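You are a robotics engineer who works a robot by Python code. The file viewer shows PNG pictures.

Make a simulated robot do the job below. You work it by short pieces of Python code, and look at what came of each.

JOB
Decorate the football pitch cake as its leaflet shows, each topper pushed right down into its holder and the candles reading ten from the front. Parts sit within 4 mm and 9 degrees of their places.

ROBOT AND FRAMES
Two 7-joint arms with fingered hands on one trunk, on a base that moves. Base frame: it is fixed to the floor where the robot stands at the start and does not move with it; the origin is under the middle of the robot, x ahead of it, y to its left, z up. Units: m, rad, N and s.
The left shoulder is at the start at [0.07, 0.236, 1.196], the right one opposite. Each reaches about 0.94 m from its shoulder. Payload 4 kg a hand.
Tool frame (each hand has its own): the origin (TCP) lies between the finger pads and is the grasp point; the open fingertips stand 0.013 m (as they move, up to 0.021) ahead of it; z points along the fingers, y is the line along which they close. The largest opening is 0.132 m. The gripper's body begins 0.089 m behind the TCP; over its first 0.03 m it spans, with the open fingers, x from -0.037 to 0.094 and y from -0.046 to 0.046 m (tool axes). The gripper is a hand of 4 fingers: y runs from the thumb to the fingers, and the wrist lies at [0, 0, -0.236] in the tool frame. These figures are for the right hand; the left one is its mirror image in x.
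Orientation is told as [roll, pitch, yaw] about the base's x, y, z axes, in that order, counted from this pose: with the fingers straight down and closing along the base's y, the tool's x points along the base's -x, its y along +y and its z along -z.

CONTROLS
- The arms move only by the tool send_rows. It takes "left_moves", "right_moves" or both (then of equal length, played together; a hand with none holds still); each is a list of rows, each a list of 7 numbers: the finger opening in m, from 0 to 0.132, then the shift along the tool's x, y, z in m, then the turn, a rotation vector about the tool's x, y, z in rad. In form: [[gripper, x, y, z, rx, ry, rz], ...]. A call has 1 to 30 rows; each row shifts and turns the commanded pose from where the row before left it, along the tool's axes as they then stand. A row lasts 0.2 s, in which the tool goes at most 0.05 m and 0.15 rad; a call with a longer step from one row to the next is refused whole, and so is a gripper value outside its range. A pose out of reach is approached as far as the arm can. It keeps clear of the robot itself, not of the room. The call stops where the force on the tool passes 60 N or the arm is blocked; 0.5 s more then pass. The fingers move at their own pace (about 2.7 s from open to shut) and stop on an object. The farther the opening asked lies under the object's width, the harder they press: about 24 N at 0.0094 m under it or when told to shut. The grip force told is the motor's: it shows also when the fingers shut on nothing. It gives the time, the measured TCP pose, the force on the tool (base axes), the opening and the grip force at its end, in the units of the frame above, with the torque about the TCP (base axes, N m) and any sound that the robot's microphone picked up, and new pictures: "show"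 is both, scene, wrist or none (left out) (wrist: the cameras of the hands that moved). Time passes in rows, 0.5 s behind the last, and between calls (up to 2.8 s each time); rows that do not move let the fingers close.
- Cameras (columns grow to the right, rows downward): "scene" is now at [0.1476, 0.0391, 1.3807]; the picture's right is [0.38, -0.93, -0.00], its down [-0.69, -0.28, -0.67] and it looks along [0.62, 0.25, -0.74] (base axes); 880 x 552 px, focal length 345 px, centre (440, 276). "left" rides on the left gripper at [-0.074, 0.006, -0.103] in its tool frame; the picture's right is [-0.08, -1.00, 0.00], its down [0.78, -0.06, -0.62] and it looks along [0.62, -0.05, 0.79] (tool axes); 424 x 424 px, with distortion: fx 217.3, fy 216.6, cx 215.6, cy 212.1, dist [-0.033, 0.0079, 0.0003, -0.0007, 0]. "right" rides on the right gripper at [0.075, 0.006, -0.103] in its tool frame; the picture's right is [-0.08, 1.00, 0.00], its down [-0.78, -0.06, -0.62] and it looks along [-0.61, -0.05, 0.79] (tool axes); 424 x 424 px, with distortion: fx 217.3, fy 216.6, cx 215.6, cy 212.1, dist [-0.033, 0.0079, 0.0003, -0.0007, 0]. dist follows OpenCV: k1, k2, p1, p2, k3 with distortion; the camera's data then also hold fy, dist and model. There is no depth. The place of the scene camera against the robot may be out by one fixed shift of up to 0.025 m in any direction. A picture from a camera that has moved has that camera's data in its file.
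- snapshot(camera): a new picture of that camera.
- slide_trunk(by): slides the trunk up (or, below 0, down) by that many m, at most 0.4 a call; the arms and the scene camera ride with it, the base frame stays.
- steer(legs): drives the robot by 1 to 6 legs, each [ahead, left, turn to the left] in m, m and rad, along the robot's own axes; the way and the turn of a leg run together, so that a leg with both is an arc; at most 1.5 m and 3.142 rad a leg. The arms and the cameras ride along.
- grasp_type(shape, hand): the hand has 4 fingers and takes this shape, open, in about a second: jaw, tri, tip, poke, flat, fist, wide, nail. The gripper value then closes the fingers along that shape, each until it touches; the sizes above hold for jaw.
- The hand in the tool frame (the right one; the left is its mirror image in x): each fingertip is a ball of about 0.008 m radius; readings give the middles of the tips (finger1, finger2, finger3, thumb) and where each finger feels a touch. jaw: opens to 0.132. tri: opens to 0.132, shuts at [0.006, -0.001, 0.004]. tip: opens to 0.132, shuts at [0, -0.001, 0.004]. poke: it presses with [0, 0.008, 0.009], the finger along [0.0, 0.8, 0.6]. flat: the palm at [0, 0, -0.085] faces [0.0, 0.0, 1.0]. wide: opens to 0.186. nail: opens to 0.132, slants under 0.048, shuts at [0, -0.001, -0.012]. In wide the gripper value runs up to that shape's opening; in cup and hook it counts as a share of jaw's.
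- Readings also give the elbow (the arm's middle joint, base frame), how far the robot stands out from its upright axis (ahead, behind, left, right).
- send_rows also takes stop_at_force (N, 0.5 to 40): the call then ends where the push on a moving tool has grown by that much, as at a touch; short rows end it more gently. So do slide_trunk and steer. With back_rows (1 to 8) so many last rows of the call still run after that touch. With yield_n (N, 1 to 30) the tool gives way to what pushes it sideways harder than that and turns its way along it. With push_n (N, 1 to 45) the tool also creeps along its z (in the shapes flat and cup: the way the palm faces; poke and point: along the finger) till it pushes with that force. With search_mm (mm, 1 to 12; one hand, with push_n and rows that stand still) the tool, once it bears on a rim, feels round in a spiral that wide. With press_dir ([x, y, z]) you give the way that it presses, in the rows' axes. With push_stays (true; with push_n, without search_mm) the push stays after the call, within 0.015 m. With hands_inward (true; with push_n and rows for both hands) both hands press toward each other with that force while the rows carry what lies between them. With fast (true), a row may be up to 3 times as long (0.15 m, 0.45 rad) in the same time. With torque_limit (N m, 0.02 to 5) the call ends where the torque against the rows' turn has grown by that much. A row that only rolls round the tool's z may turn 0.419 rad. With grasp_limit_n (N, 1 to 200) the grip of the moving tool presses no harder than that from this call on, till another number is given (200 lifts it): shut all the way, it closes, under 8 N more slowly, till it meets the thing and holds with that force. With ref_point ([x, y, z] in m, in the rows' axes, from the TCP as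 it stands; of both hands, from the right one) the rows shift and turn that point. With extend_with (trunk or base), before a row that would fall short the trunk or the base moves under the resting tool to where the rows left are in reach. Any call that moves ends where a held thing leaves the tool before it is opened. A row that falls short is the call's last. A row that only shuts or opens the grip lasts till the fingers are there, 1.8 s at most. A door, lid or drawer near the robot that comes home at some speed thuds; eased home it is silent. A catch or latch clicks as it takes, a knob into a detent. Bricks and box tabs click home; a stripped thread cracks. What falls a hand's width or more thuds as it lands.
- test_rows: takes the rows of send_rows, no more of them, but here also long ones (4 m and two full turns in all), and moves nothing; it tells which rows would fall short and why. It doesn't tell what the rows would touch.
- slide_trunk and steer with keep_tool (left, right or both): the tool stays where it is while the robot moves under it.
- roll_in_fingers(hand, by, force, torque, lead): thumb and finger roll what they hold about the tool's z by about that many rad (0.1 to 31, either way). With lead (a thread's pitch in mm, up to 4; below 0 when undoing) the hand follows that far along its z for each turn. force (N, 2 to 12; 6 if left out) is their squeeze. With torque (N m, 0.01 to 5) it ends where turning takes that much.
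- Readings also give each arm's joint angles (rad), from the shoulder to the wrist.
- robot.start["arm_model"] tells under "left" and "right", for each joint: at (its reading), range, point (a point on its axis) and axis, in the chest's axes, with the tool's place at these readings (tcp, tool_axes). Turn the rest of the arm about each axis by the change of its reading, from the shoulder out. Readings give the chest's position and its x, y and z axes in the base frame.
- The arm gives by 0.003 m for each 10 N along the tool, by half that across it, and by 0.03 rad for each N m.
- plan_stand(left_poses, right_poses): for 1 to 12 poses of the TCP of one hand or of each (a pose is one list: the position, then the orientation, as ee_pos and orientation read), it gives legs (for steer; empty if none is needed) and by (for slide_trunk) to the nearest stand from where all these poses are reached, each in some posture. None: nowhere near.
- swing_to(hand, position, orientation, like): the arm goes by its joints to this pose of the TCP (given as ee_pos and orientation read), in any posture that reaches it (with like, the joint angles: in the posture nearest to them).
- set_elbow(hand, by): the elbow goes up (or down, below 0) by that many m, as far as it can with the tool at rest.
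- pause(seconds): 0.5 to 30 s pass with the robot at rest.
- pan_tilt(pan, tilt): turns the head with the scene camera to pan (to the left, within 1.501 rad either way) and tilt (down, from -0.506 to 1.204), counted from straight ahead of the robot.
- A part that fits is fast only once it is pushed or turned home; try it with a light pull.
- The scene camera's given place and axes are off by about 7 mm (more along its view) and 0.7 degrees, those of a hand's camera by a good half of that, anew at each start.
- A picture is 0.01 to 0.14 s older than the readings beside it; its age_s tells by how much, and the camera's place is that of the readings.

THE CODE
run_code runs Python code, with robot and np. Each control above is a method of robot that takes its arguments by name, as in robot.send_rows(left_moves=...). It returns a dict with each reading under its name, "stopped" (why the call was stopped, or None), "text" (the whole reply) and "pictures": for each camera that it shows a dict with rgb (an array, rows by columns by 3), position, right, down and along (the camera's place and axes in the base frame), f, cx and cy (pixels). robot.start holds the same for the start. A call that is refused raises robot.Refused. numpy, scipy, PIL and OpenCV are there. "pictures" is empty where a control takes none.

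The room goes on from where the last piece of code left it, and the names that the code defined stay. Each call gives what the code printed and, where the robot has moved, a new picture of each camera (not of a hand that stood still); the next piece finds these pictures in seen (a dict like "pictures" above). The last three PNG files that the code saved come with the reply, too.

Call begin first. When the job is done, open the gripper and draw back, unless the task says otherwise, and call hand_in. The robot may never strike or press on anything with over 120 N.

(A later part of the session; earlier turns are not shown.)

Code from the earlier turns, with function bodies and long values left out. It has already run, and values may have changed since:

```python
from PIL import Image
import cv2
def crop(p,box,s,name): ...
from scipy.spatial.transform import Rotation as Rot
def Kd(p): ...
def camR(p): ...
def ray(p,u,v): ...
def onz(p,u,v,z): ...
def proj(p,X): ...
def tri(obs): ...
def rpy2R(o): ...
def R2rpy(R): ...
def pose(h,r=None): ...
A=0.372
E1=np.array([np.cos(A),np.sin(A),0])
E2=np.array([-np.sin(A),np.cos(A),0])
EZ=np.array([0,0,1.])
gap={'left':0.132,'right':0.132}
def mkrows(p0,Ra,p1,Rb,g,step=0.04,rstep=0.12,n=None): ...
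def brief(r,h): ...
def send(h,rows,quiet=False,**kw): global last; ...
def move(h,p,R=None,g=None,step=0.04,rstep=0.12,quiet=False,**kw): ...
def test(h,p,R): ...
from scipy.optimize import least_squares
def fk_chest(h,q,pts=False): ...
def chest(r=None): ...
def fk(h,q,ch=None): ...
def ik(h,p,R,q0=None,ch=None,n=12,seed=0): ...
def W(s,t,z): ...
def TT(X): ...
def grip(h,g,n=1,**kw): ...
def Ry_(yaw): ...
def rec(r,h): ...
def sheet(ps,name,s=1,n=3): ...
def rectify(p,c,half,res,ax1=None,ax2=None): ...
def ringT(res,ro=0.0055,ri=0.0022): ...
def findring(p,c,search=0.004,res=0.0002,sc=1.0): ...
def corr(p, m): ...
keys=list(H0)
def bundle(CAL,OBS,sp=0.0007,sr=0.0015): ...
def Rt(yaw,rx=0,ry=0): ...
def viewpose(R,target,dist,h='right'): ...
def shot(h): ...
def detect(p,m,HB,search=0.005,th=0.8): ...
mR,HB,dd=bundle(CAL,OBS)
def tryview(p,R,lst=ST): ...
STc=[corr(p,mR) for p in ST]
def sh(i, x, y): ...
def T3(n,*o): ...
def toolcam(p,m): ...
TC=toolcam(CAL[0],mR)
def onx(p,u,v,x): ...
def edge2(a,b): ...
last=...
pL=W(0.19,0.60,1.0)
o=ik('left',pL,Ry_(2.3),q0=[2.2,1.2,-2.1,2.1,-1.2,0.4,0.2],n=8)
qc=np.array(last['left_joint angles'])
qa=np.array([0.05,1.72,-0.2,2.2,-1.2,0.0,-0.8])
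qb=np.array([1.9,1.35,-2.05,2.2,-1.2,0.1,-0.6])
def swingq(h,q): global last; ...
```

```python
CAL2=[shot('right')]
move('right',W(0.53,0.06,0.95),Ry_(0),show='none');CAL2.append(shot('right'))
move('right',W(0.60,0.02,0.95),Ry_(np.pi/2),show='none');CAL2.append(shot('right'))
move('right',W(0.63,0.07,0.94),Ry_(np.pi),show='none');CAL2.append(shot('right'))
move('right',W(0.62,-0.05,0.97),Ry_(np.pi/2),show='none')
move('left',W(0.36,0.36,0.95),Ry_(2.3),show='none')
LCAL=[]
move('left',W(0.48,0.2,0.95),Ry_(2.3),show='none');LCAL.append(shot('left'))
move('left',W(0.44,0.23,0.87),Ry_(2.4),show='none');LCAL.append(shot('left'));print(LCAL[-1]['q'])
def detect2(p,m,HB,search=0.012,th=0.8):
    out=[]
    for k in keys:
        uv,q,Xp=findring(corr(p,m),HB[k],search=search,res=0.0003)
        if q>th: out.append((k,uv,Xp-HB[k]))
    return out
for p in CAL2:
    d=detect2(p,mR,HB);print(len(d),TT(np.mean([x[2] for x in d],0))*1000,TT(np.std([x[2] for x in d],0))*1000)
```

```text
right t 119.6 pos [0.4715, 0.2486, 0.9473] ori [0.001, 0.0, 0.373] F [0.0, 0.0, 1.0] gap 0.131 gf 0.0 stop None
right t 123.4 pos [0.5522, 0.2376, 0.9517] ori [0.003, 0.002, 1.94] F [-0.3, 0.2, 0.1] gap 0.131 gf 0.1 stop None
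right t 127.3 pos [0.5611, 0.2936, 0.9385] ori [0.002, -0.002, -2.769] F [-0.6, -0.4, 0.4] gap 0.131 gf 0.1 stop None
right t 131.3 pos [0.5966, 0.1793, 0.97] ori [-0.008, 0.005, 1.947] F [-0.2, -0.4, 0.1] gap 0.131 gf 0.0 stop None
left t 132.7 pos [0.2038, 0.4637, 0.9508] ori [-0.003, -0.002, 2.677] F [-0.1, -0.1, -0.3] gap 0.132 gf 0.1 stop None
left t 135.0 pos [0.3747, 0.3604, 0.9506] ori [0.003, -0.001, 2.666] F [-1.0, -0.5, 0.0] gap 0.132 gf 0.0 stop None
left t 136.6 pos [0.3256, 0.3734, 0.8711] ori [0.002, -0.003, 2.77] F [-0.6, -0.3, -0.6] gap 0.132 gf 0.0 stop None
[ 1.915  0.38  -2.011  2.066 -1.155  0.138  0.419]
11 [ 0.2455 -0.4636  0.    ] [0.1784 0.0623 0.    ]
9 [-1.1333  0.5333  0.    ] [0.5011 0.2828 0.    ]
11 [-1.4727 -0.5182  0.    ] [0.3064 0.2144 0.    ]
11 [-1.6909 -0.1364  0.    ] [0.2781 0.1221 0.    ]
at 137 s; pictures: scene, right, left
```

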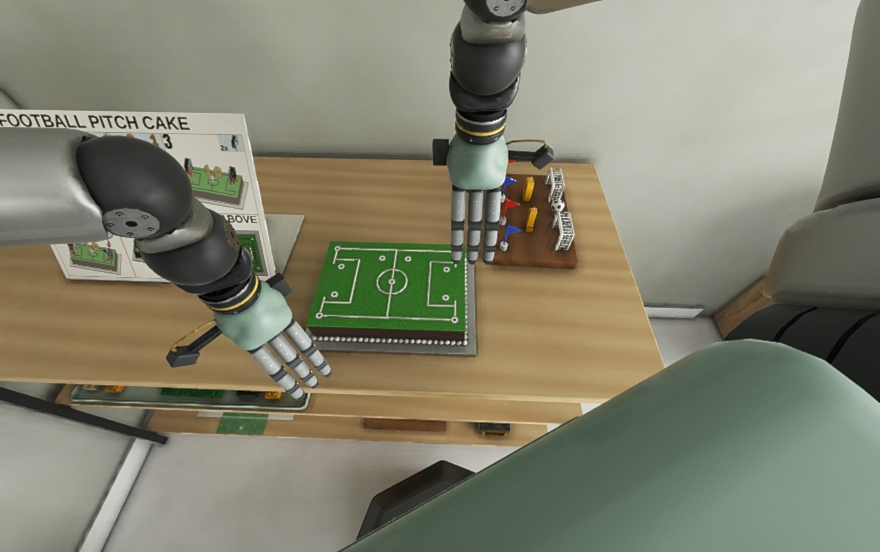

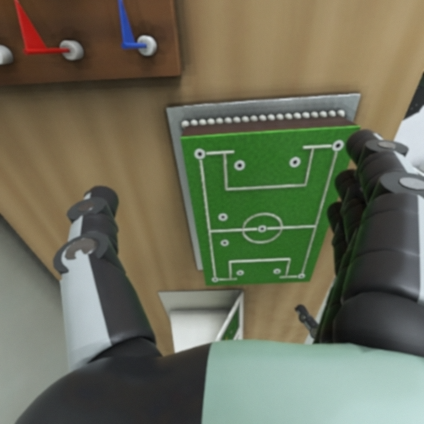

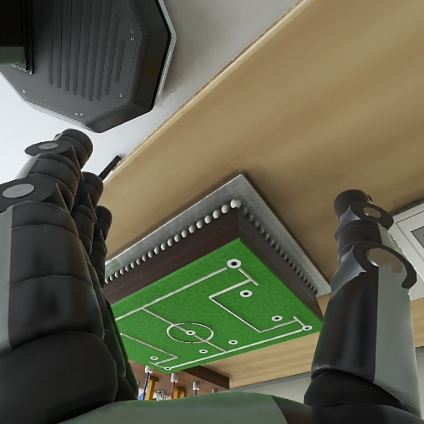

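```python
move('left',W(0.45,0.22,0.875),Rt(2.45,0,0.33),show='none');LCAL.append(shot('left'));print(LCAL[-1]['q'])
YS=-0.037
S1_=np.cos(YS)*E1+np.sin(YS)*E2;S2_=-np.sin(YS)*E1+np.cos(YS)*E2
def gridim(p,c,half,res,ax1,ax2,step=0.01):
    im,X=rectify(p,c,half,res,ax1,ax2);im=np.ascontiguousarray(im);ov=im.copy();h,w=im.shape[:2]
    for k in range(-20,21):
        d=int(round(k*step/res));col=(0,255,255) if k==0 else (255,255,255)
        cv2.line(ov,(w//2+d,0),(w//2+d,h),col,1);cv2.line(ov,(0,h//2+d),(w,h//2+d),col,1)
    return cv2.addWeighted(im,0.72,ov,0.28,0)
P1=W(0.7416,-0.1852,0.822);P0=W(0.8307,-0.1881,0.822)
ims=[]
for P_,ia,ib in((P1,3,5),(P0,2,6)):
    ims+=[gridim(STc[ia],P_-0.006*S2_+0.03*EZ,(0.03,0.04),0.00015,S1_,-EZ),gridim(STc[ib],P_+0.006*S2_+0.03*EZ,(0.03,0.04),0.00015,S1_,-EZ),
          gridim(STc[4],P_+0.05*EZ,(0.03,0.04),0.00015,-S2_,-S1_)]
sheet(ims,'a.png')
```

```text
left t 138.1 pos [0.34, 0.3694, 0.873] ori [-0.003, 0.334, 2.827] F [0.2, -0.3, 0.1] gap 0.132 gf 0.0 stop None
[ 1.859  0.653 -2.002  2.231 -0.922 -0.094  0.358]
at 139 s; pictures: scene, left, a.png
```

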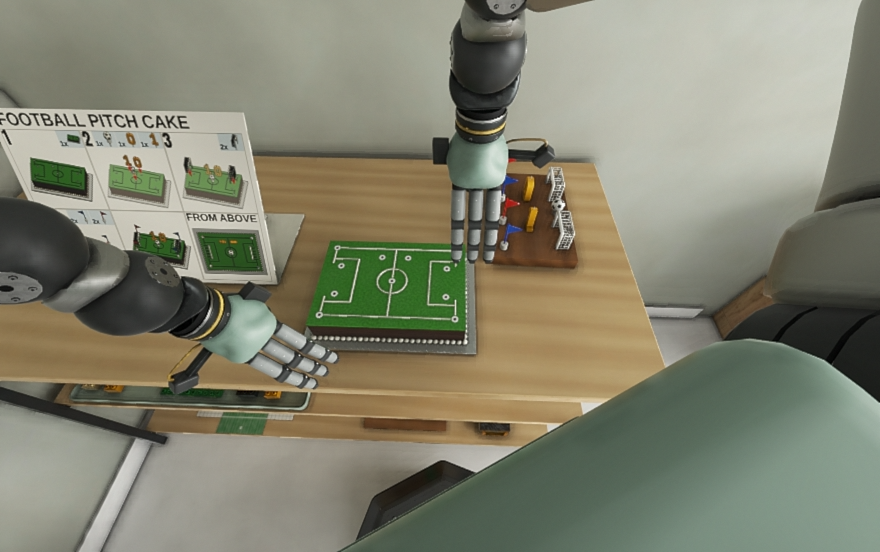

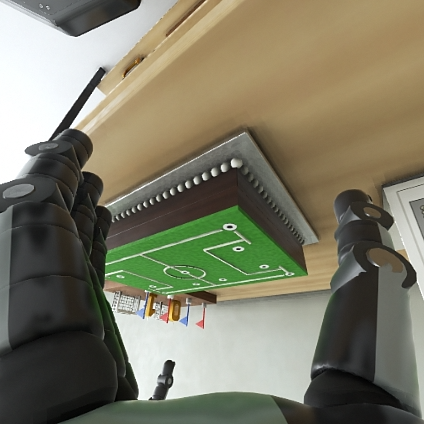

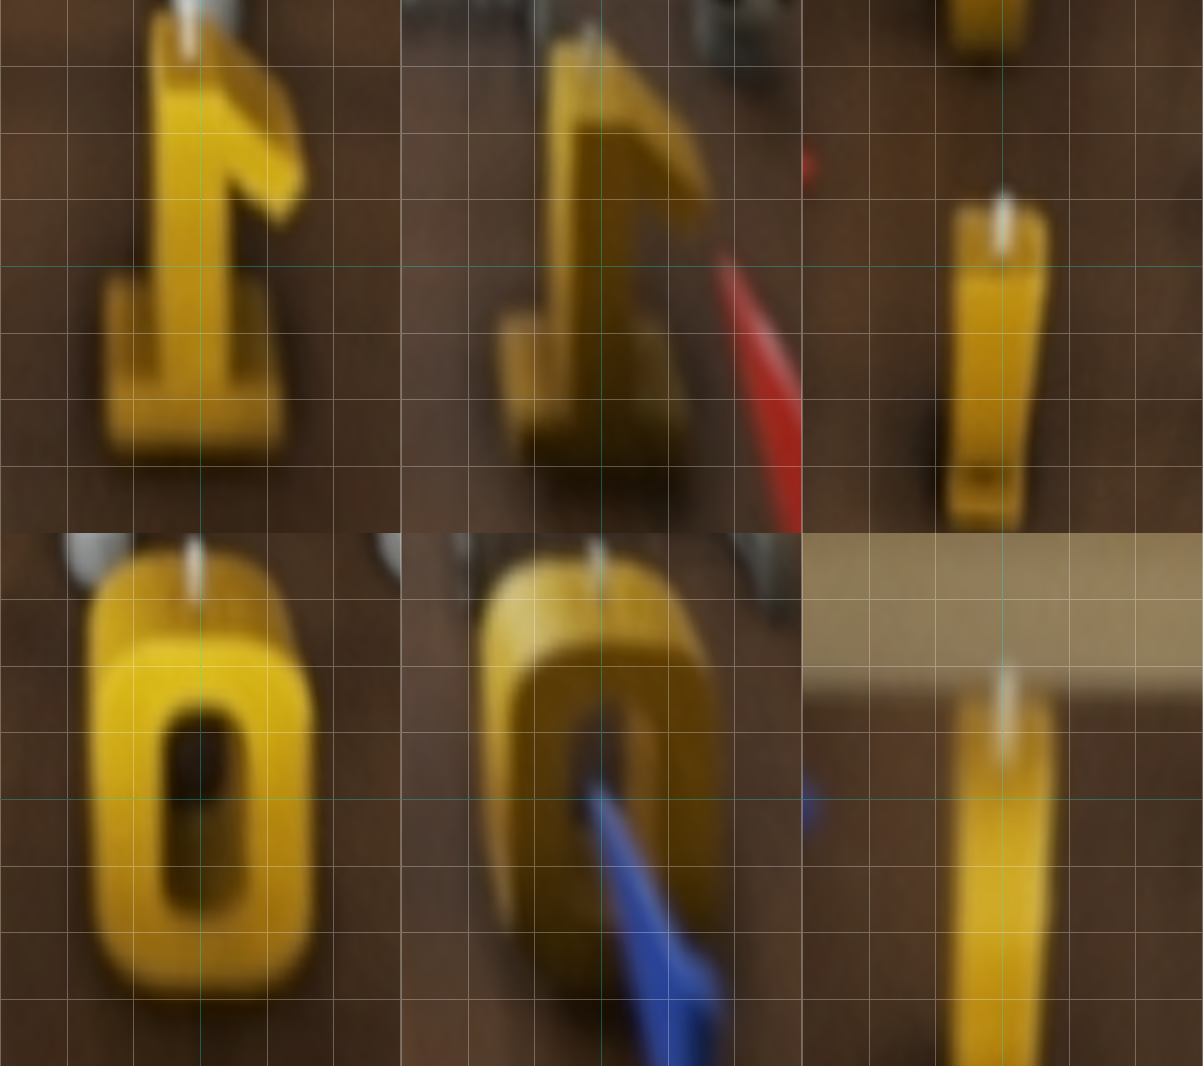

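```python
def pnp(p,m=np.zeros(6),search=0.008,th=0.7,sp=0.004,sr=0.008,verbose=True,it=2):
    pc=corr(p,m);d=np.zeros(6)
    for it_ in range(it):
        ob=[]
        for k in keys:
            uv,q,Xp=findring(corr(pc,d),HB[k],search=search if it_==0 else 0.003,res=0.0003 if it_==0 else 0.0002)
            if q>th: ob.append((k,uv))
        if not ob: print('no rings');return pc
        f=lambda d:np.r_[np.concatenate([(proj(corr(pc,d),HB[k])[0]-uv)/0.2 for k,uv in ob]),d[:3]/sp,d[3:]/sr]
        s=least_squares(f,d,x_scale=0.001,loss='cauchy' if it_ else 'soft_l1');d=s.x
    if verbose: print('pnp',len(ob),'rings; med px %.2f'%(np.median(np.abs(s.fun[:-6]))*0.2),'d',(d*1000).round(1))
    out=corr(pc,d);out['d']=d;return out
a=pnp(LCAL[0],search=0.012);mL=a['d']
for p in LCAL[1:]: pnp(p,mL)
move('left',W(0.45,0.22,0.885),Rt(2.35,0,0.25),show='none')
last=robot.grasp_type(shape='tip',hand='right')
grip('right',0.024)
move('right',W(0.56,0.11,0.905),Ry_(2.4),show='none')
FG={}
for g in (0.024,0.012):
    r=grip('right',g,2,show='wrist');FG[g]=(rec(r,'right'),robot.snapshot(camera='left')['pictures']['left'],r['right_fingertips'])
    print(r['right_fingertips'])
```

```text
pnp 11 rings; med px 0.04 d [-3.7  1.4  9.1  0.2 -1.3 -3.9]
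pnp 8 rings; med px 0.05 d [-0.5 -0.3 -0.3  0.1 -1.2  1.2]
pnp 9 rings; med px 0.05 d [ 0.4  0.7  0.2  0.6 -1.5  1.1]
left t 139.3 pos [0.3387, 0.3699, 0.8835] ori [-0.001, 0.251, 2.721] F [0.2, 0.1, -0.7] gap 0.132 gf 0.0 stop None
right t 143.6 pos [0.5961, 0.1804, 0.9695] ori [-0.007, 0.002, 1.948] F [0.7, 0.1, 0.5] gap 0.0254 gf 0.1 stop None
right t 146.1 pos [0.4807, 0.3046, 0.9055] ori [0.004, -0.005, 2.769] F [0.0, -0.3, 0.7] gap 0.0254 gf 0.1 stop None
right t 146.6 pos [0.4807, 0.3047, 0.9056] ori [0.004, -0.005, 2.769] F [-0.1, -0.6, 0.3] gap 0.0254 gf 0.0 stop None
[[0.023, 0.1032, -0.0131], [0.0001, 0.0204, 0.0048], [-0.0233, 0.1019, -0.013], [0.0004, -0.022, 0.0029]]
right t 148.1 pos [0.4807, 0.3046, 0.9055] ori [0.004, -0.005, 2.769] F [0.5, -0.2, -0.9] gap 0.0114 gf 0.1 stop None
[[0.0227, 0.1024, -0.011], [0.0003, 0.0143, 0.005], [-0.0233, 0.102, -0.011], [-0.0007, -0.0158, 0.004]]
at 148 s; pictures: scene, right, left
```

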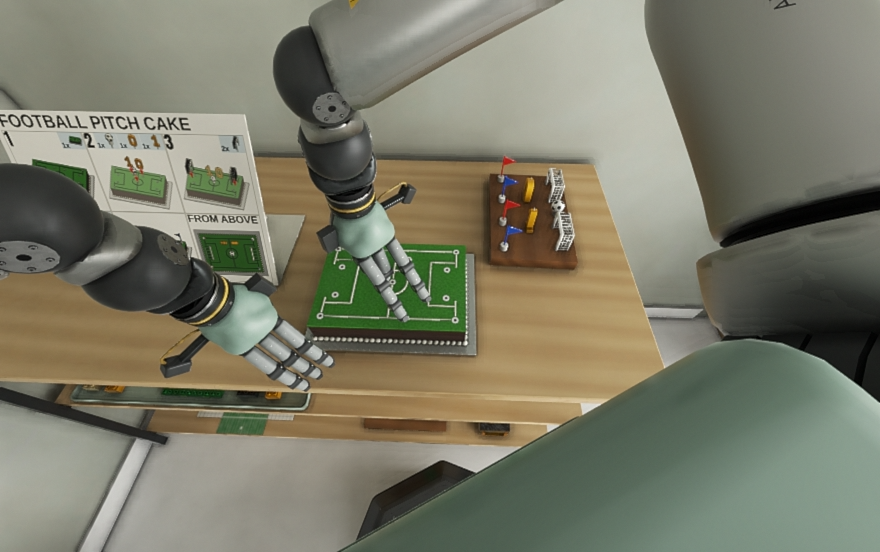

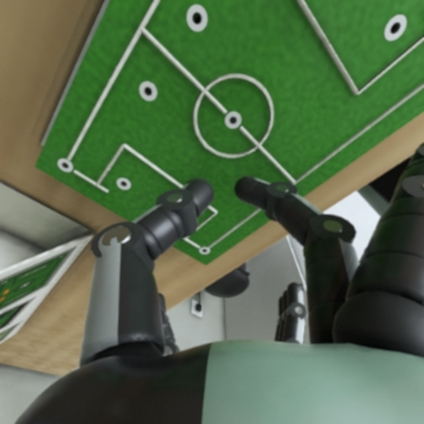

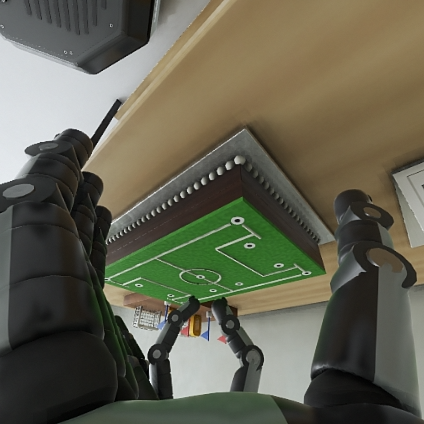

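```python
def handpose(p):
    # right-hand pose relative to the cake, from the wrist picture
    q=pnp(p,mR,sp=0.001,sr=0.003,verbose=False);R=camR(q)@camR(TC).T;return q['position']-R@TC['position'],R,q
ims=[]
for g in FG:
    pr,pl_,ft=FG[g];tp,R,q=handpose(pr);print((tp-pr['tcp'])*1000)
    ql=pnp(pl_,mL);ims.append(gridim(ql,tp-0.02*R[:,2],(0.07,0.05),0.0002,R[:,1],R[:,2]))
sheet(ims,'a.png',n=2)
```

```text
[ 0.6844  0.4927 -0.7298]
pnp 8 rings; med px 0.03 d [ 0.5 -1.2 -0.7 -0.5 -2.3 -0.3]
[ 0.7163  0.5337 -0.6584]
pnp 8 rings; med px 0.01 d [ 0.7 -1.1 -0.6 -0.4 -3.2 -0.4]
at 148 s; pictures: a.png
```

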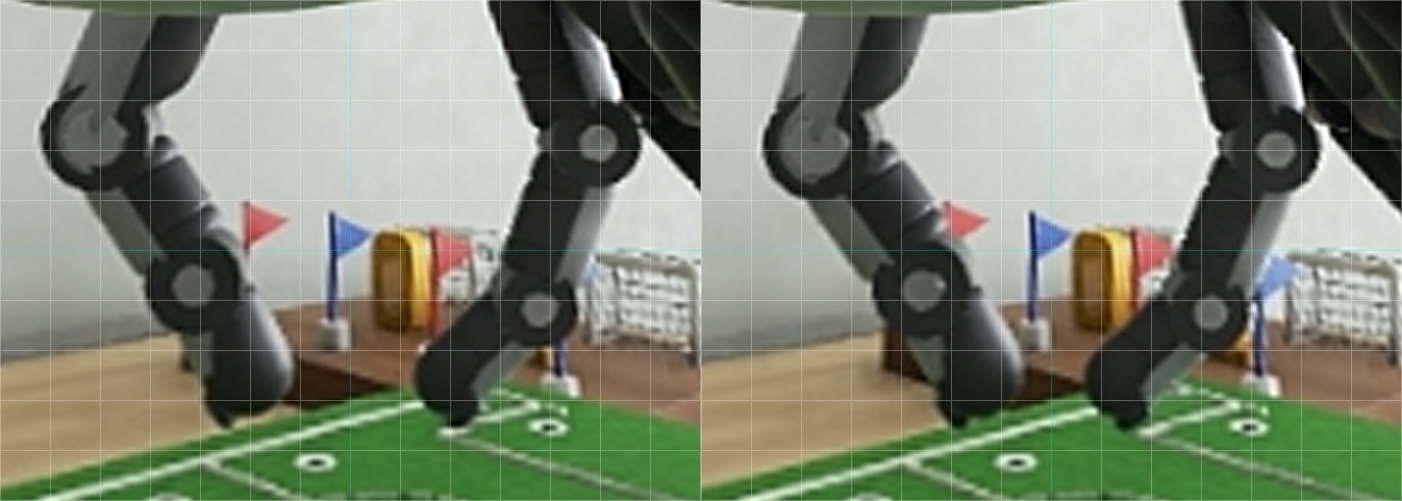

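```python
ims=[]
F=[W(0.6827,-0.1274,0.823),W(0.7531,-0.1295,0.823),W(0.8241,-0.132,0.823),W(0.8946,-0.1352,0.823)]
ims.append(gridim(STc[4],F[1]+0.035*EZ,(0.04,0.045),0.0002,-S2_,-EZ))
ims.append(gridim(STc[4],F[2]+0.035*EZ,(0.04,0.045),0.0002,-S2_,-EZ))
ims.append(gridim(ql,F[3]+0.035*EZ,(0.04,0.045),0.0002,-S2_,-EZ))
ims.append(gridim(STc[3],W(0.72,-0.238,0.865),(0.04,0.045),0.0002,S1_,-S2_))
ims.append(gridim(STc[2],W(0.845,-0.243,0.865),(0.04,0.045),0.0002,S1_,-S2_))
ims.append(gridim(STc[6],W(0.72,-0.238,0.858),(0.04,0.045),0.0002,S1_,-EZ))
sheet(ims,'a.png')
T3('gN bar near',(1,668,236),(2,1361,252),(3,346,536),(4,897,543))
T3('gN bar far',(1,786,234),(2,1350,172),(3,268,526),(4,817,537))
T3('gF bar near',(0,270,236),(2,1322,83),(3,187,506),(4,721,526))
T3('gF bar far',(0,390,233),(2,1316,51),(3,116,499),(4,643,524))
T3('gN back near top',(1,662,279),(2,1408,253))
T3('gN back far top',(1,792,276),(2,1382,170))
T3('gN back near bot',(1,675,309),(2,1390,287))
T3('gN post near bot',(2,1354,288),(3,338,586),(4,883,590))
```

```text
gN bar near [ 0.6867 -0.2336  0.875 ] [0.002, 0.0051, 0.0028, 0.0019]
gN bar far [ 0.7447 -0.2383  0.8712] [0.001, 0.0038, 0.0015, 0.0027]
gF bar near [ 0.8193 -0.2391  0.8763] [0.0039, 0.0056, 0.0051, 0.0019]
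gF bar far [ 0.8823 -0.2427  0.8696] [0.0017, 0.0032, 0.0015, 0.0037]
gN back near top [ 0.684  -0.2553  0.8698] [0.0004, 0.0004]
gN back far top [ 0.744  -0.2587  0.8677] [0.0011, 0.0011]
gN back near bot [ 0.6821 -0.2568  0.8279] [0.0009, 0.0009]
gN post near bot [ 0.6826 -0.2353  0.8263] [0.0005, 0.0012, 0.0008]
at 148 s; pictures: a.png
```

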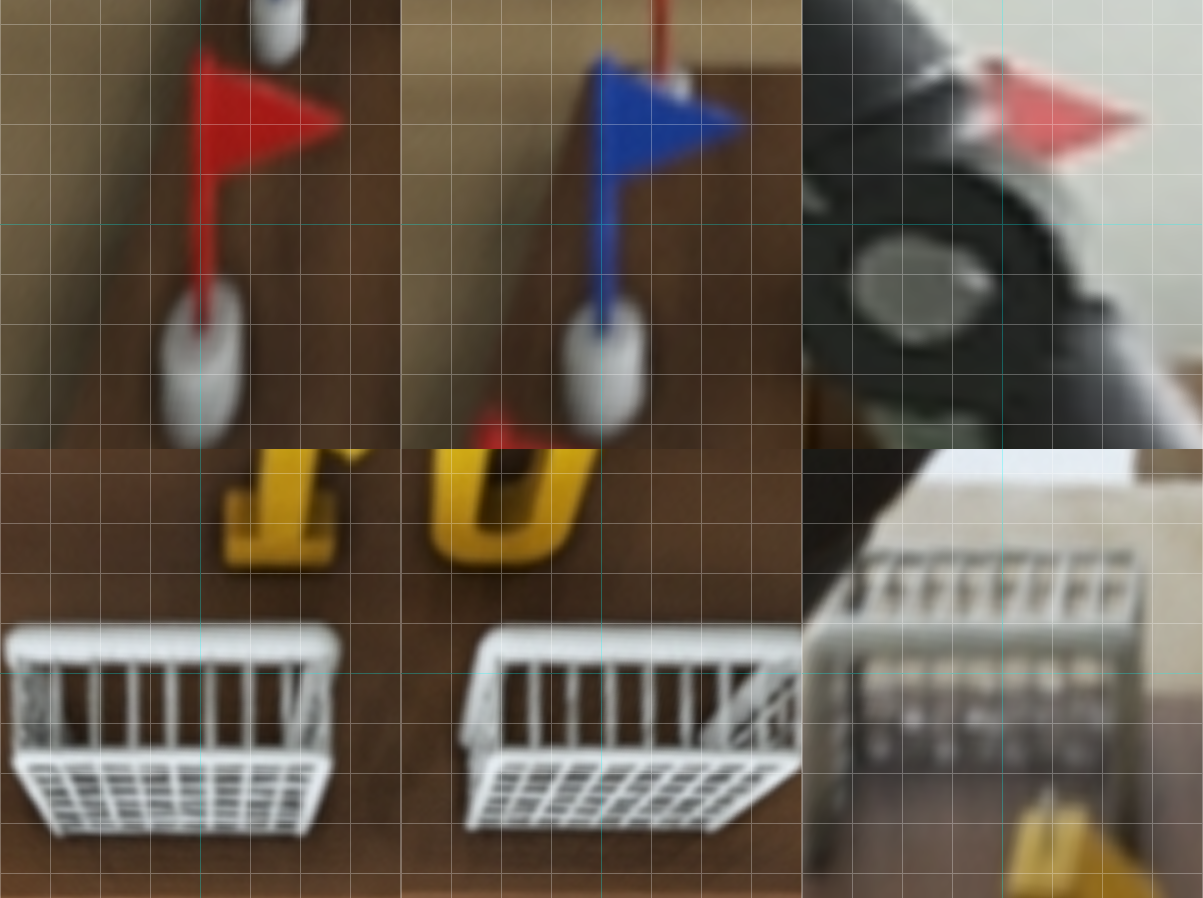

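```python
def circ(r,z,c=(0,0),n=20): a=np.linspace(0,2*np.pi,n+1);return np.c_[c[0]+r*np.cos(a),c[1]+r*np.sin(a),np.full(n+1,z)]
def rrect(w,z0,z1,r):
    o=[]
    for cx,cz,a0 in((w-r,z1-r,0),(-w+r,z1-r,90),(-w+r,z0+r,180),(w-r,z0+r,270)):
        for a in np.radians(a0+np.linspace(0,90,5)): o.append((cx+r*np.cos(a),cz+r*np.sin(a)))
    return np.array(o+[o[0]])
def extr(poly,t=6): poly=np.array(poly,float);return [np.c_[poly[:,0],np.full(len(poly),y),poly[:,1]] for y in(-t,t)]
PIN=12
def L(*p): return np.array(p,float)
ONE=[(-13,0),(13,0),(13,9),(5,9),(5,40),(12,33.5),(16,39.5),(4,52),(-5,52),(-5,9),(-13,9),(-13,0)]
MOD={'flag':[circ(7,0),circ(7,14),L((0,0,14),(0,0,68)),L((0,0,44),(30,0,56),(0,0,68)),L((0,0,0),(0,0,-PIN))],
 'one':extr(ONE)+[L((0,0,52),(0,0,59)),L((0,0,0),(0,0,-PIN))],
 'zero':extr(rrect(16,0,52,11))+extr(rrect(6,10.5,42,4.5))+[L((0,0,52),(0,0,59)),L((0,0,0),(0,0,-PIN))],
 'ball':[circ(7,0),circ(7,14)]+[circ(13*np.cos(a),26+13*np.sin(a)) for a in np.radians([-45,0,45,80])]+[L((0,0,0),(0,0,-PIN))],
 'goal':[L((0,-30,-PIN),(0,-30,45),(0,30,45),(0,30,-PIN)),L((0,-30,45),(22,-30,45),(22,30,45),(0,30,45)),L((22,-30,45),(22,-30,3),(22,30,3),(22,30,45)),L((0,-30,3),(22,-30,3)),L((0,30,3),(22,30,3))]}
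RAD={'flag':2,'one':0.5,'zero':0.5,'ball':0.5,'goal':3}
def Rz(a): return Rot.from_euler('z',a).as_matrix()
O_=W(0.7886,-0.131,0.823)
def SP(a,b): return O_+(a*S1_+b*S2_)/1000
AS=A+YS
PC={'f1':['flag',SP(-106,0),Rz(AS-np.pi/2)],'f2':['flag',SP(-35.3,0),Rz(AS-np.pi/2)],'f3':['flag',SP(35.3,0),Rz(AS-np.pi/2)],'f4':['flag',SP(106,0),Rz(AS-np.pi/2)],
    'one':['one',SP(-45,-56),Rz(AS)],'zero':['zero',SP(44,-56),Rz(AS)],'ball':['ball',SP(-0.5,-115.7),Rz(AS)],
    'gN':['goal',SP(-70.5,-108),Rz(AS-np.pi/2)],'gF':['goal',SP(69.5,-108),Rz(AS-np.pi/2)]}
def lines(pc): return [pc[1]+(l/1000)@pc[2].T for l in MOD[pc[0]]]
def overlay(p,pcs,c,half,s,extra=None,flip=True,draw=True):
    u,v=proj(p,c)[0];x0,y0=int(u-half),int(v-half)
    im=np.array(Image.fromarray(p['rgb']).crop((x0,y0,x0+2*half,y0+2*half)).resize((2*half*s,2*half*s),Image.BICUBIC))
    tr=lambda X:(((proj(p,X)-[x0,y0]+.5)*s-.5)*16).round().astype(np.int32)
    if draw:
        for pc in pcs:
            for l in lines(pc): cv2.polylines(im,[tr(l)],False,(0,255,255),1,cv2.LINE_AA,4)
    for X in (extra if extra is not None else []): cv2.circle(im,tuple(map(int,tr(X)[0])),40,(255,0,255),-1,cv2.LINE_AA,4)
    return np.ascontiguousarray(im[::-1,::-1]) if flip else im
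sheet([overlay(STc[i],PC.values(),SP(0,-65)+0.02*EZ,120,3) for i in(2,3,4,6)],'a.png',n=2)
def cloud(pc):
    o=[]
    for l in lines(pc):
        for a,b in zip(l[:-1],l[1:]): n=int(np.linalg.norm(b-a)/0.002)+2;o.append(np.linspace(a,b,n))
    if pc[0]=='goal':
        for y in np.arange(-30,31,5): o.append(pc[1]+np.linspace((3,y,43),(20,y,43),8)/1000@pc[2].T);o.append(pc[1]+np.linspace((20,y,3),(20,y,43),12)/1000@pc[2].T)
    return np.vstack(o)
def caps(g,shape='tip'):
    u=(g*1000-11.4)/14;I=lambda a,b:np.array(a)+u*(np.array(b)-np.array(a))
    th=[(0,-32,-80),I((0,-47,-40),(0,-51,-42)),I((0,-25.5,-13),(0,-31,-13)),I((0,-15,4),(0,-22,3.5)),I((0,-18,13.5),(0,-25,13.5))]
    f=[np.array((0,33,-85)),I((0,44.5,-41),(0,49,-41)),I((0,31.5,-7.5),(0,37.5,-8)),I((0,14,5),(0,21,5)),I((0,15,14),(0,21,14))]
    C=[(th[i],th[i+1],r) for i,r in enumerate((12,10.5,9.5,3))]
    for x in((0,) if shape=='tip' else(-23,0,23)): C+=[(f[i]+[x,0,0],f[i+1]+[x,0,0],r) for i,r in enumerate((11,9.8,8.7,3))]
    if shape=='tip': C+=[((x,33,-85),(x,102,-11),10.5) for x in(-23,23)]
    C+=[((-20,0,-115),(20,0,-115),35),((75,6,-115),(40,6,-130),22)]
    return [(np.array(a,float)/1000,np.array(b,float)/1000,r/1000) for a,b,r in C]
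def clear(p,R,g,skip,shape='tip',pcs=None):
    out={}
    for k,pc in (pcs or PC).items():
        if k in skip: continue
        X=(cloud(pc)-p)@R;m=9
        for a,b,r in caps(g,shape):
            t=np.clip((X-a)@(b-a)/((b-a)@(b-a)),0,1);m=min(m,np.linalg.norm(X-a-t[:,None]*(b-a),axis=1).min()-r)
        m=m*1000-RAD[pc[0]]
        if m<15: out[k]=round(float(m),1)
    return out
for nm in('one','zero'):
  for yaw0 in(0,np.pi):
    for hz in(0.022,0.04,0.046):
      for dy,tilt in((0,0),(0,0.35),(0,-0.35),(0.3,0),(-0.3,0)):
        R=Rot.from_rotvec(-tilt*S2_).as_matrix()@Ry_(YS+yaw0+dy);p=PC[nm][1]+hz*EZ-0.0045*R[:,2]
        c=clear(p,R,0.022,[nm])
        if min(list(c.values())+[15])>1.5: print(nm,round(yaw0,1),hz,dy,tilt,c)
```

```text
one 0 0.022 0.3 0 {'f1': 6.3, 'f2': 4.5, 'gN': 4.5}
one 0 0.04 0 0.35 {'f1': 15.0, 'f2': 2.2, 'gN': 11.2}
one 0 0.04 0.3 0 {'f1': 10.7, 'f2': 8.6, 'gN': 13.5}
one 0 0.046 0.3 0 {'f1': 13.4, 'f2': 7.5}
one 3.1 0.022 0.3 0 {'f2': 8.2, 'ball': 7.2, 'gN': 2.5}
one 3.1 0.04 0 0.35 {'f2': 2.9, 'gN': 4.5}
one 3.1 0.04 0.3 0 {'f2': 6.0, 'gN': 7.2}
one 3.1 0.046 0.3 0 {'f2': 5.7, 'gN': 10.1}
zero 0 0.022 -0.3 0 {'f3': 4.2, 'f4': 7.2, 'gF': 4.5}
zero 0 0.04 -0.3 0 {'f3': 7.6, 'f4': 11.4, 'gF': 13.5}
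zero 0 0.046 -0.3 0 {'f3': 6.5, 'f4': 13.9}
zero 3.1 0.022 -0.3 0 {'f3': 7.2, 'ball': 7.2, 'gF': 2.5}
zero 3.1 0.04 0 -0.35 {'f3': 2.0, 'gF': 4.5}
zero 3.1 0.04 -0.3 0 {'f3': 5.0, 'gF': 7.2}
zero 3.1 0.046 -0.3 0 {'f3': 4.7, 'gF': 10.1}
at 148 s; pictures: a.png
```

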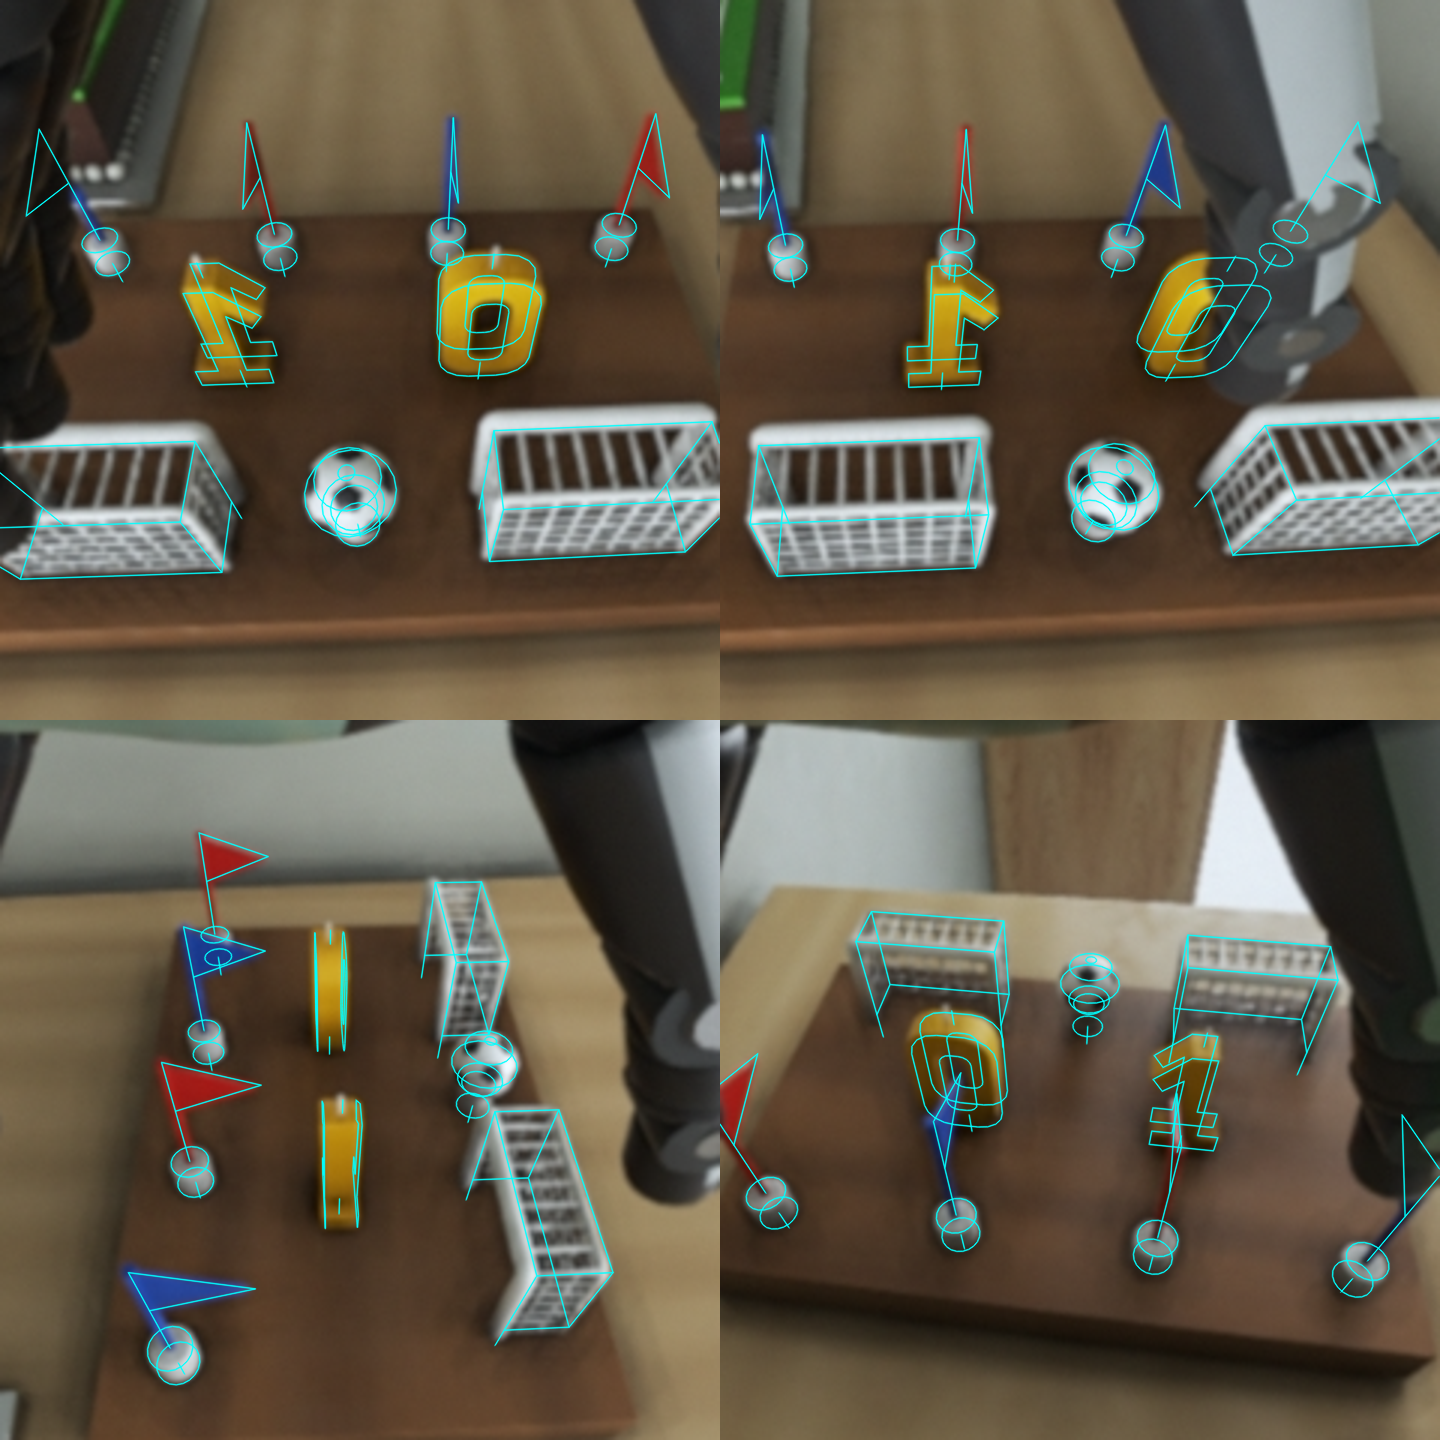

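```python
MOD['goal']=[L((0,-30,-PIN),(0,-30,45.5),(0,30,45.5),(0,30,-PIN)),L((0,-30,45),(24,-30,45),(24,30,45),(0,30,45)),L((24,-30,45),(24,-30,3),(24,30,3),(24,30,45)),L((0,-30,3),(24,-30,3)),L((0,30,3),(24,30,3))]
PC['gN'][1]=SP(-70.2,-105.7);PC['gF'][1]=SP(69.8,-105.7)
def pathclear(p,R,g,skip,shape='tip',up=0.08,pcs=None):
    o={}
    for dz in np.arange(0,up,0.004):
        for k,v in clear(p+dz*EZ,R,g,skip,shape,pcs).items(): o[k]=min(o.get(k,99),v)
    return o
for hz in(0.024,0.03):
  for dy in(0.25,0.3,0.35):
    R=Ry_(YS+dy);print(hz,dy,pathclear(PC['one'][1]+(hz+0.0045)*EZ,R,0.024,['one']))
Rg=Ry_(YS+0.32)
move('right',W(0.60,0.05,0.95),Ry_(1.6),g=0.026,show='none')
move('right',PC['one'][1]+0.125*EZ,Rg,show='none')
move('right',PC['one'][1]+0.09*EZ,Rg,show='none')
p=shot('right');print(p['q'])
Image.fromarray(overlay(corr(p,mR),PC.values(),p['tcp']-0.04*EZ,130,4)).save('a.png')
```

```text
0.024 0.25 {'f1': 10.2, 'f2': 4.7, 'gN': 1.7}
0.024 0.3 {'f1': 6.4, 'f2': 5.9, 'gN': 2.8}
0.024 0.35 {'f1': 2.7, 'f2': 7.3, 'gN': 4.1}
0.03 0.25 {'f1': 11.3, 'f2': 5.1, 'gN': 4.8}
0.03 0.3 {'f1': 7.5, 'f2': 6.3, 'gN': 5.6}
0.03 0.35 {'f1': 3.6, 'f2': 7.4, 'gN': 6.7}
right t 150.2 pos [0.5422, 0.2652, 0.9488] ori [-0.003, -0.004, 1.972] F [0.7, -0.6, -0.4] gap 0.0252 gf 0.1 stop None
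right t 153.4 pos [0.7585, 0.0982, 0.9501] ori [0.0, -0.007, 0.66] F [0.3, 0.7, -0.3] gap 0.025 gf 0.0 stop None
right t 154.1 pos [0.758, 0.0964, 0.9138] ori [-0.008, 0.008, 0.651] F [-0.5, -0.4, -1.1] gap 0.025 gf 0.0 stop None
[ 2.108  1.066 -2.22   1.709 -1.377  0.222  0.782]
at 155 s; pictures: scene, right, a.png
```

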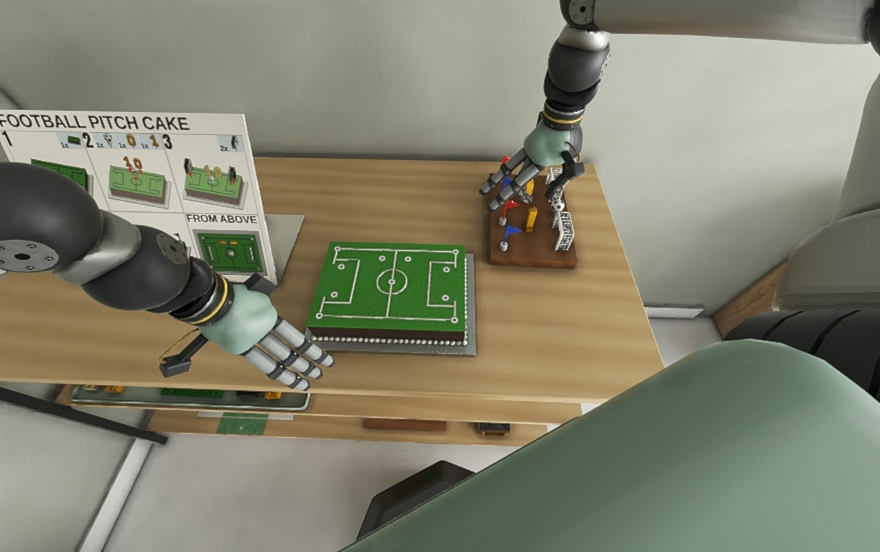

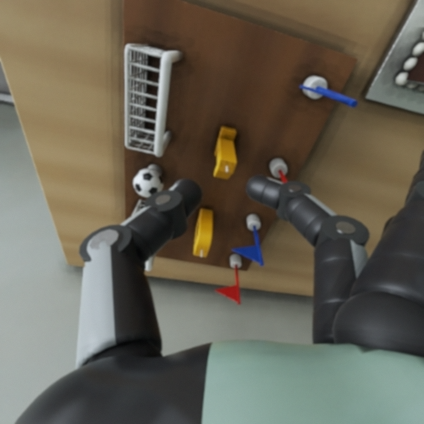

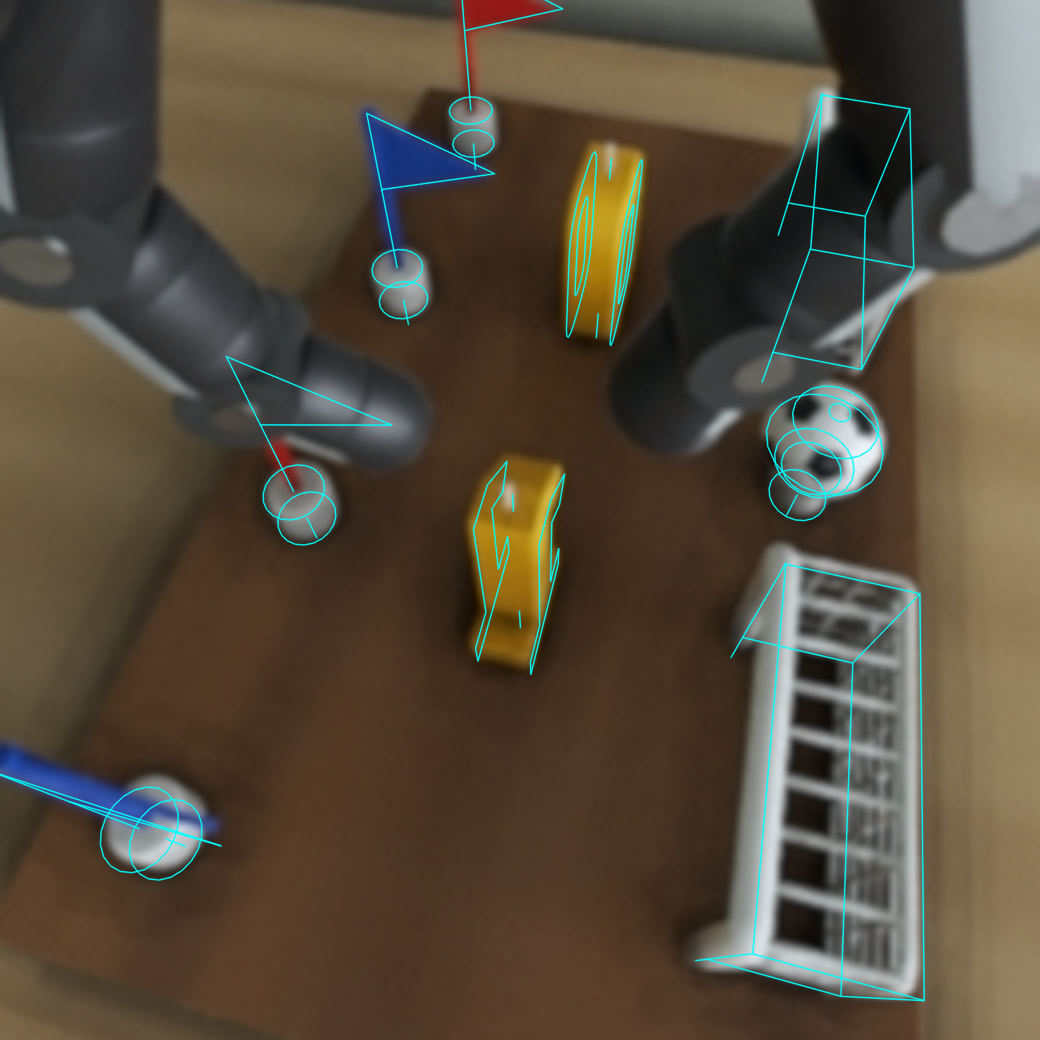

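```python
CMD={'right':pose('right'),'left':pose('left')};ERR={'right':[],'left':[]}
def send(h,rows,quiet=False,**kw):
    global last
    r=robot.send_rows(**{h+'_moves':rows},**kw); last=r; gap[h]=rows[-1][0]
    p,R=CMD[h]
    for w in rows: p=p+R@np.array(w[1:4]);R=R@Rot.from_rotvec(w[4:7]).as_matrix()
    if r['stopped'] or 'push_n' in kw or 'yield_n' in kw: CMD[h]=pose(h);ERR[h].clear()
    else: CMD[h]=(p,R)
    pm,Rm=pose(h);e=np.r_[pm-CMD[h][0],Rot.from_matrix(Rm@CMD[h][1].T).as_rotvec()]
    if np.abs(np.array(rows)[:,1:]).sum()>0.003: ERR[h].append(e)
    if not quiet: print(h,'t',r['clock'],'stz',TT(pm),'err mm',(TT(e[:3])*1000).round(1),'mrad',(TT(e[3:])*1000).round(0),'F',r[h+'_ft_force'],'gap',r[h+'_finger_gap'],'gf',r[h+'_grip_force'],'stop',r['stopped'])
    return r
def rebase(h,n=4,k=1.0):
    e=np.mean(ERR[h][-n:],0)*k;p,R=CMD[h];CMD[h]=(p+e[:3],Rot.from_rotvec(e[3:]).as_matrix()@R);ERR[h][:]=[x-e for x in ERR[h]]
def move(h,p,R=None,g=None,step=0.04,rstep=0.12,quiet=False,show='none',**kw):
    p0,Ra=CMD[h]; R=Ra if R is None else R; g=gap[h] if g is None else g
    rows=mkrows(p0,Ra,np.array(p,float),R,g,step,rstep)
    for i in range(0,len(rows),30):
        r=send(h,rows[i:i+30],quiet=quiet,show=show,**kw)
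        if r['stopped']: 
            print(r['text']);break
    return r
def rel(h,d,**kw): return move(h,CMD[h][0]+np.array(d),**kw)
PC['one'][1]=SP(-44.3,-55.7);PC['f1'][1]=SP(-105,0)
Rg=Ry_(YS+0.30)
move('right',PC['one'][1]+0.10*EZ,Rg)
move('right',PC['one'][1]+0.085*EZ,Rg,step=0.01)
rebase('right',2)
move('right',PC['one'][1]+0.062*EZ,Rg,step=0.005,stop_at_force=3)
p=shot('right')
Image.fromarray(overlay(corr(p,mR),PC.values(),p['tcp']-0.02*EZ,130,4)).save('a.png')
```

```text
right t 155.3 stz [ 0.7426 -0.1835  0.9219] err mm [ 0.3  1.6 -1.1] mrad [ 8. -1.  2.] F [0.3, -0.6, 0.2] gap 0.025 gf 0.0 stop None
right t 156.2 stz [ 0.7428 -0.1857  0.9069] err mm [ 0.5 -0.7 -1.1] mrad [ 5. -3.  2.] F [0.1, -0.2, -0.9] gap 0.025 gf 0.0 stop None
right t 157.5 stz [ 0.7405 -0.186   0.8828] err mm [-1.7 -1.  -2.2] mrad [-3.  0.  1.] F [0.0, 0.4, -1.1] gap 0.025 gf 0.0 stop None
at 158 s; pictures: scene, right, a.png
```

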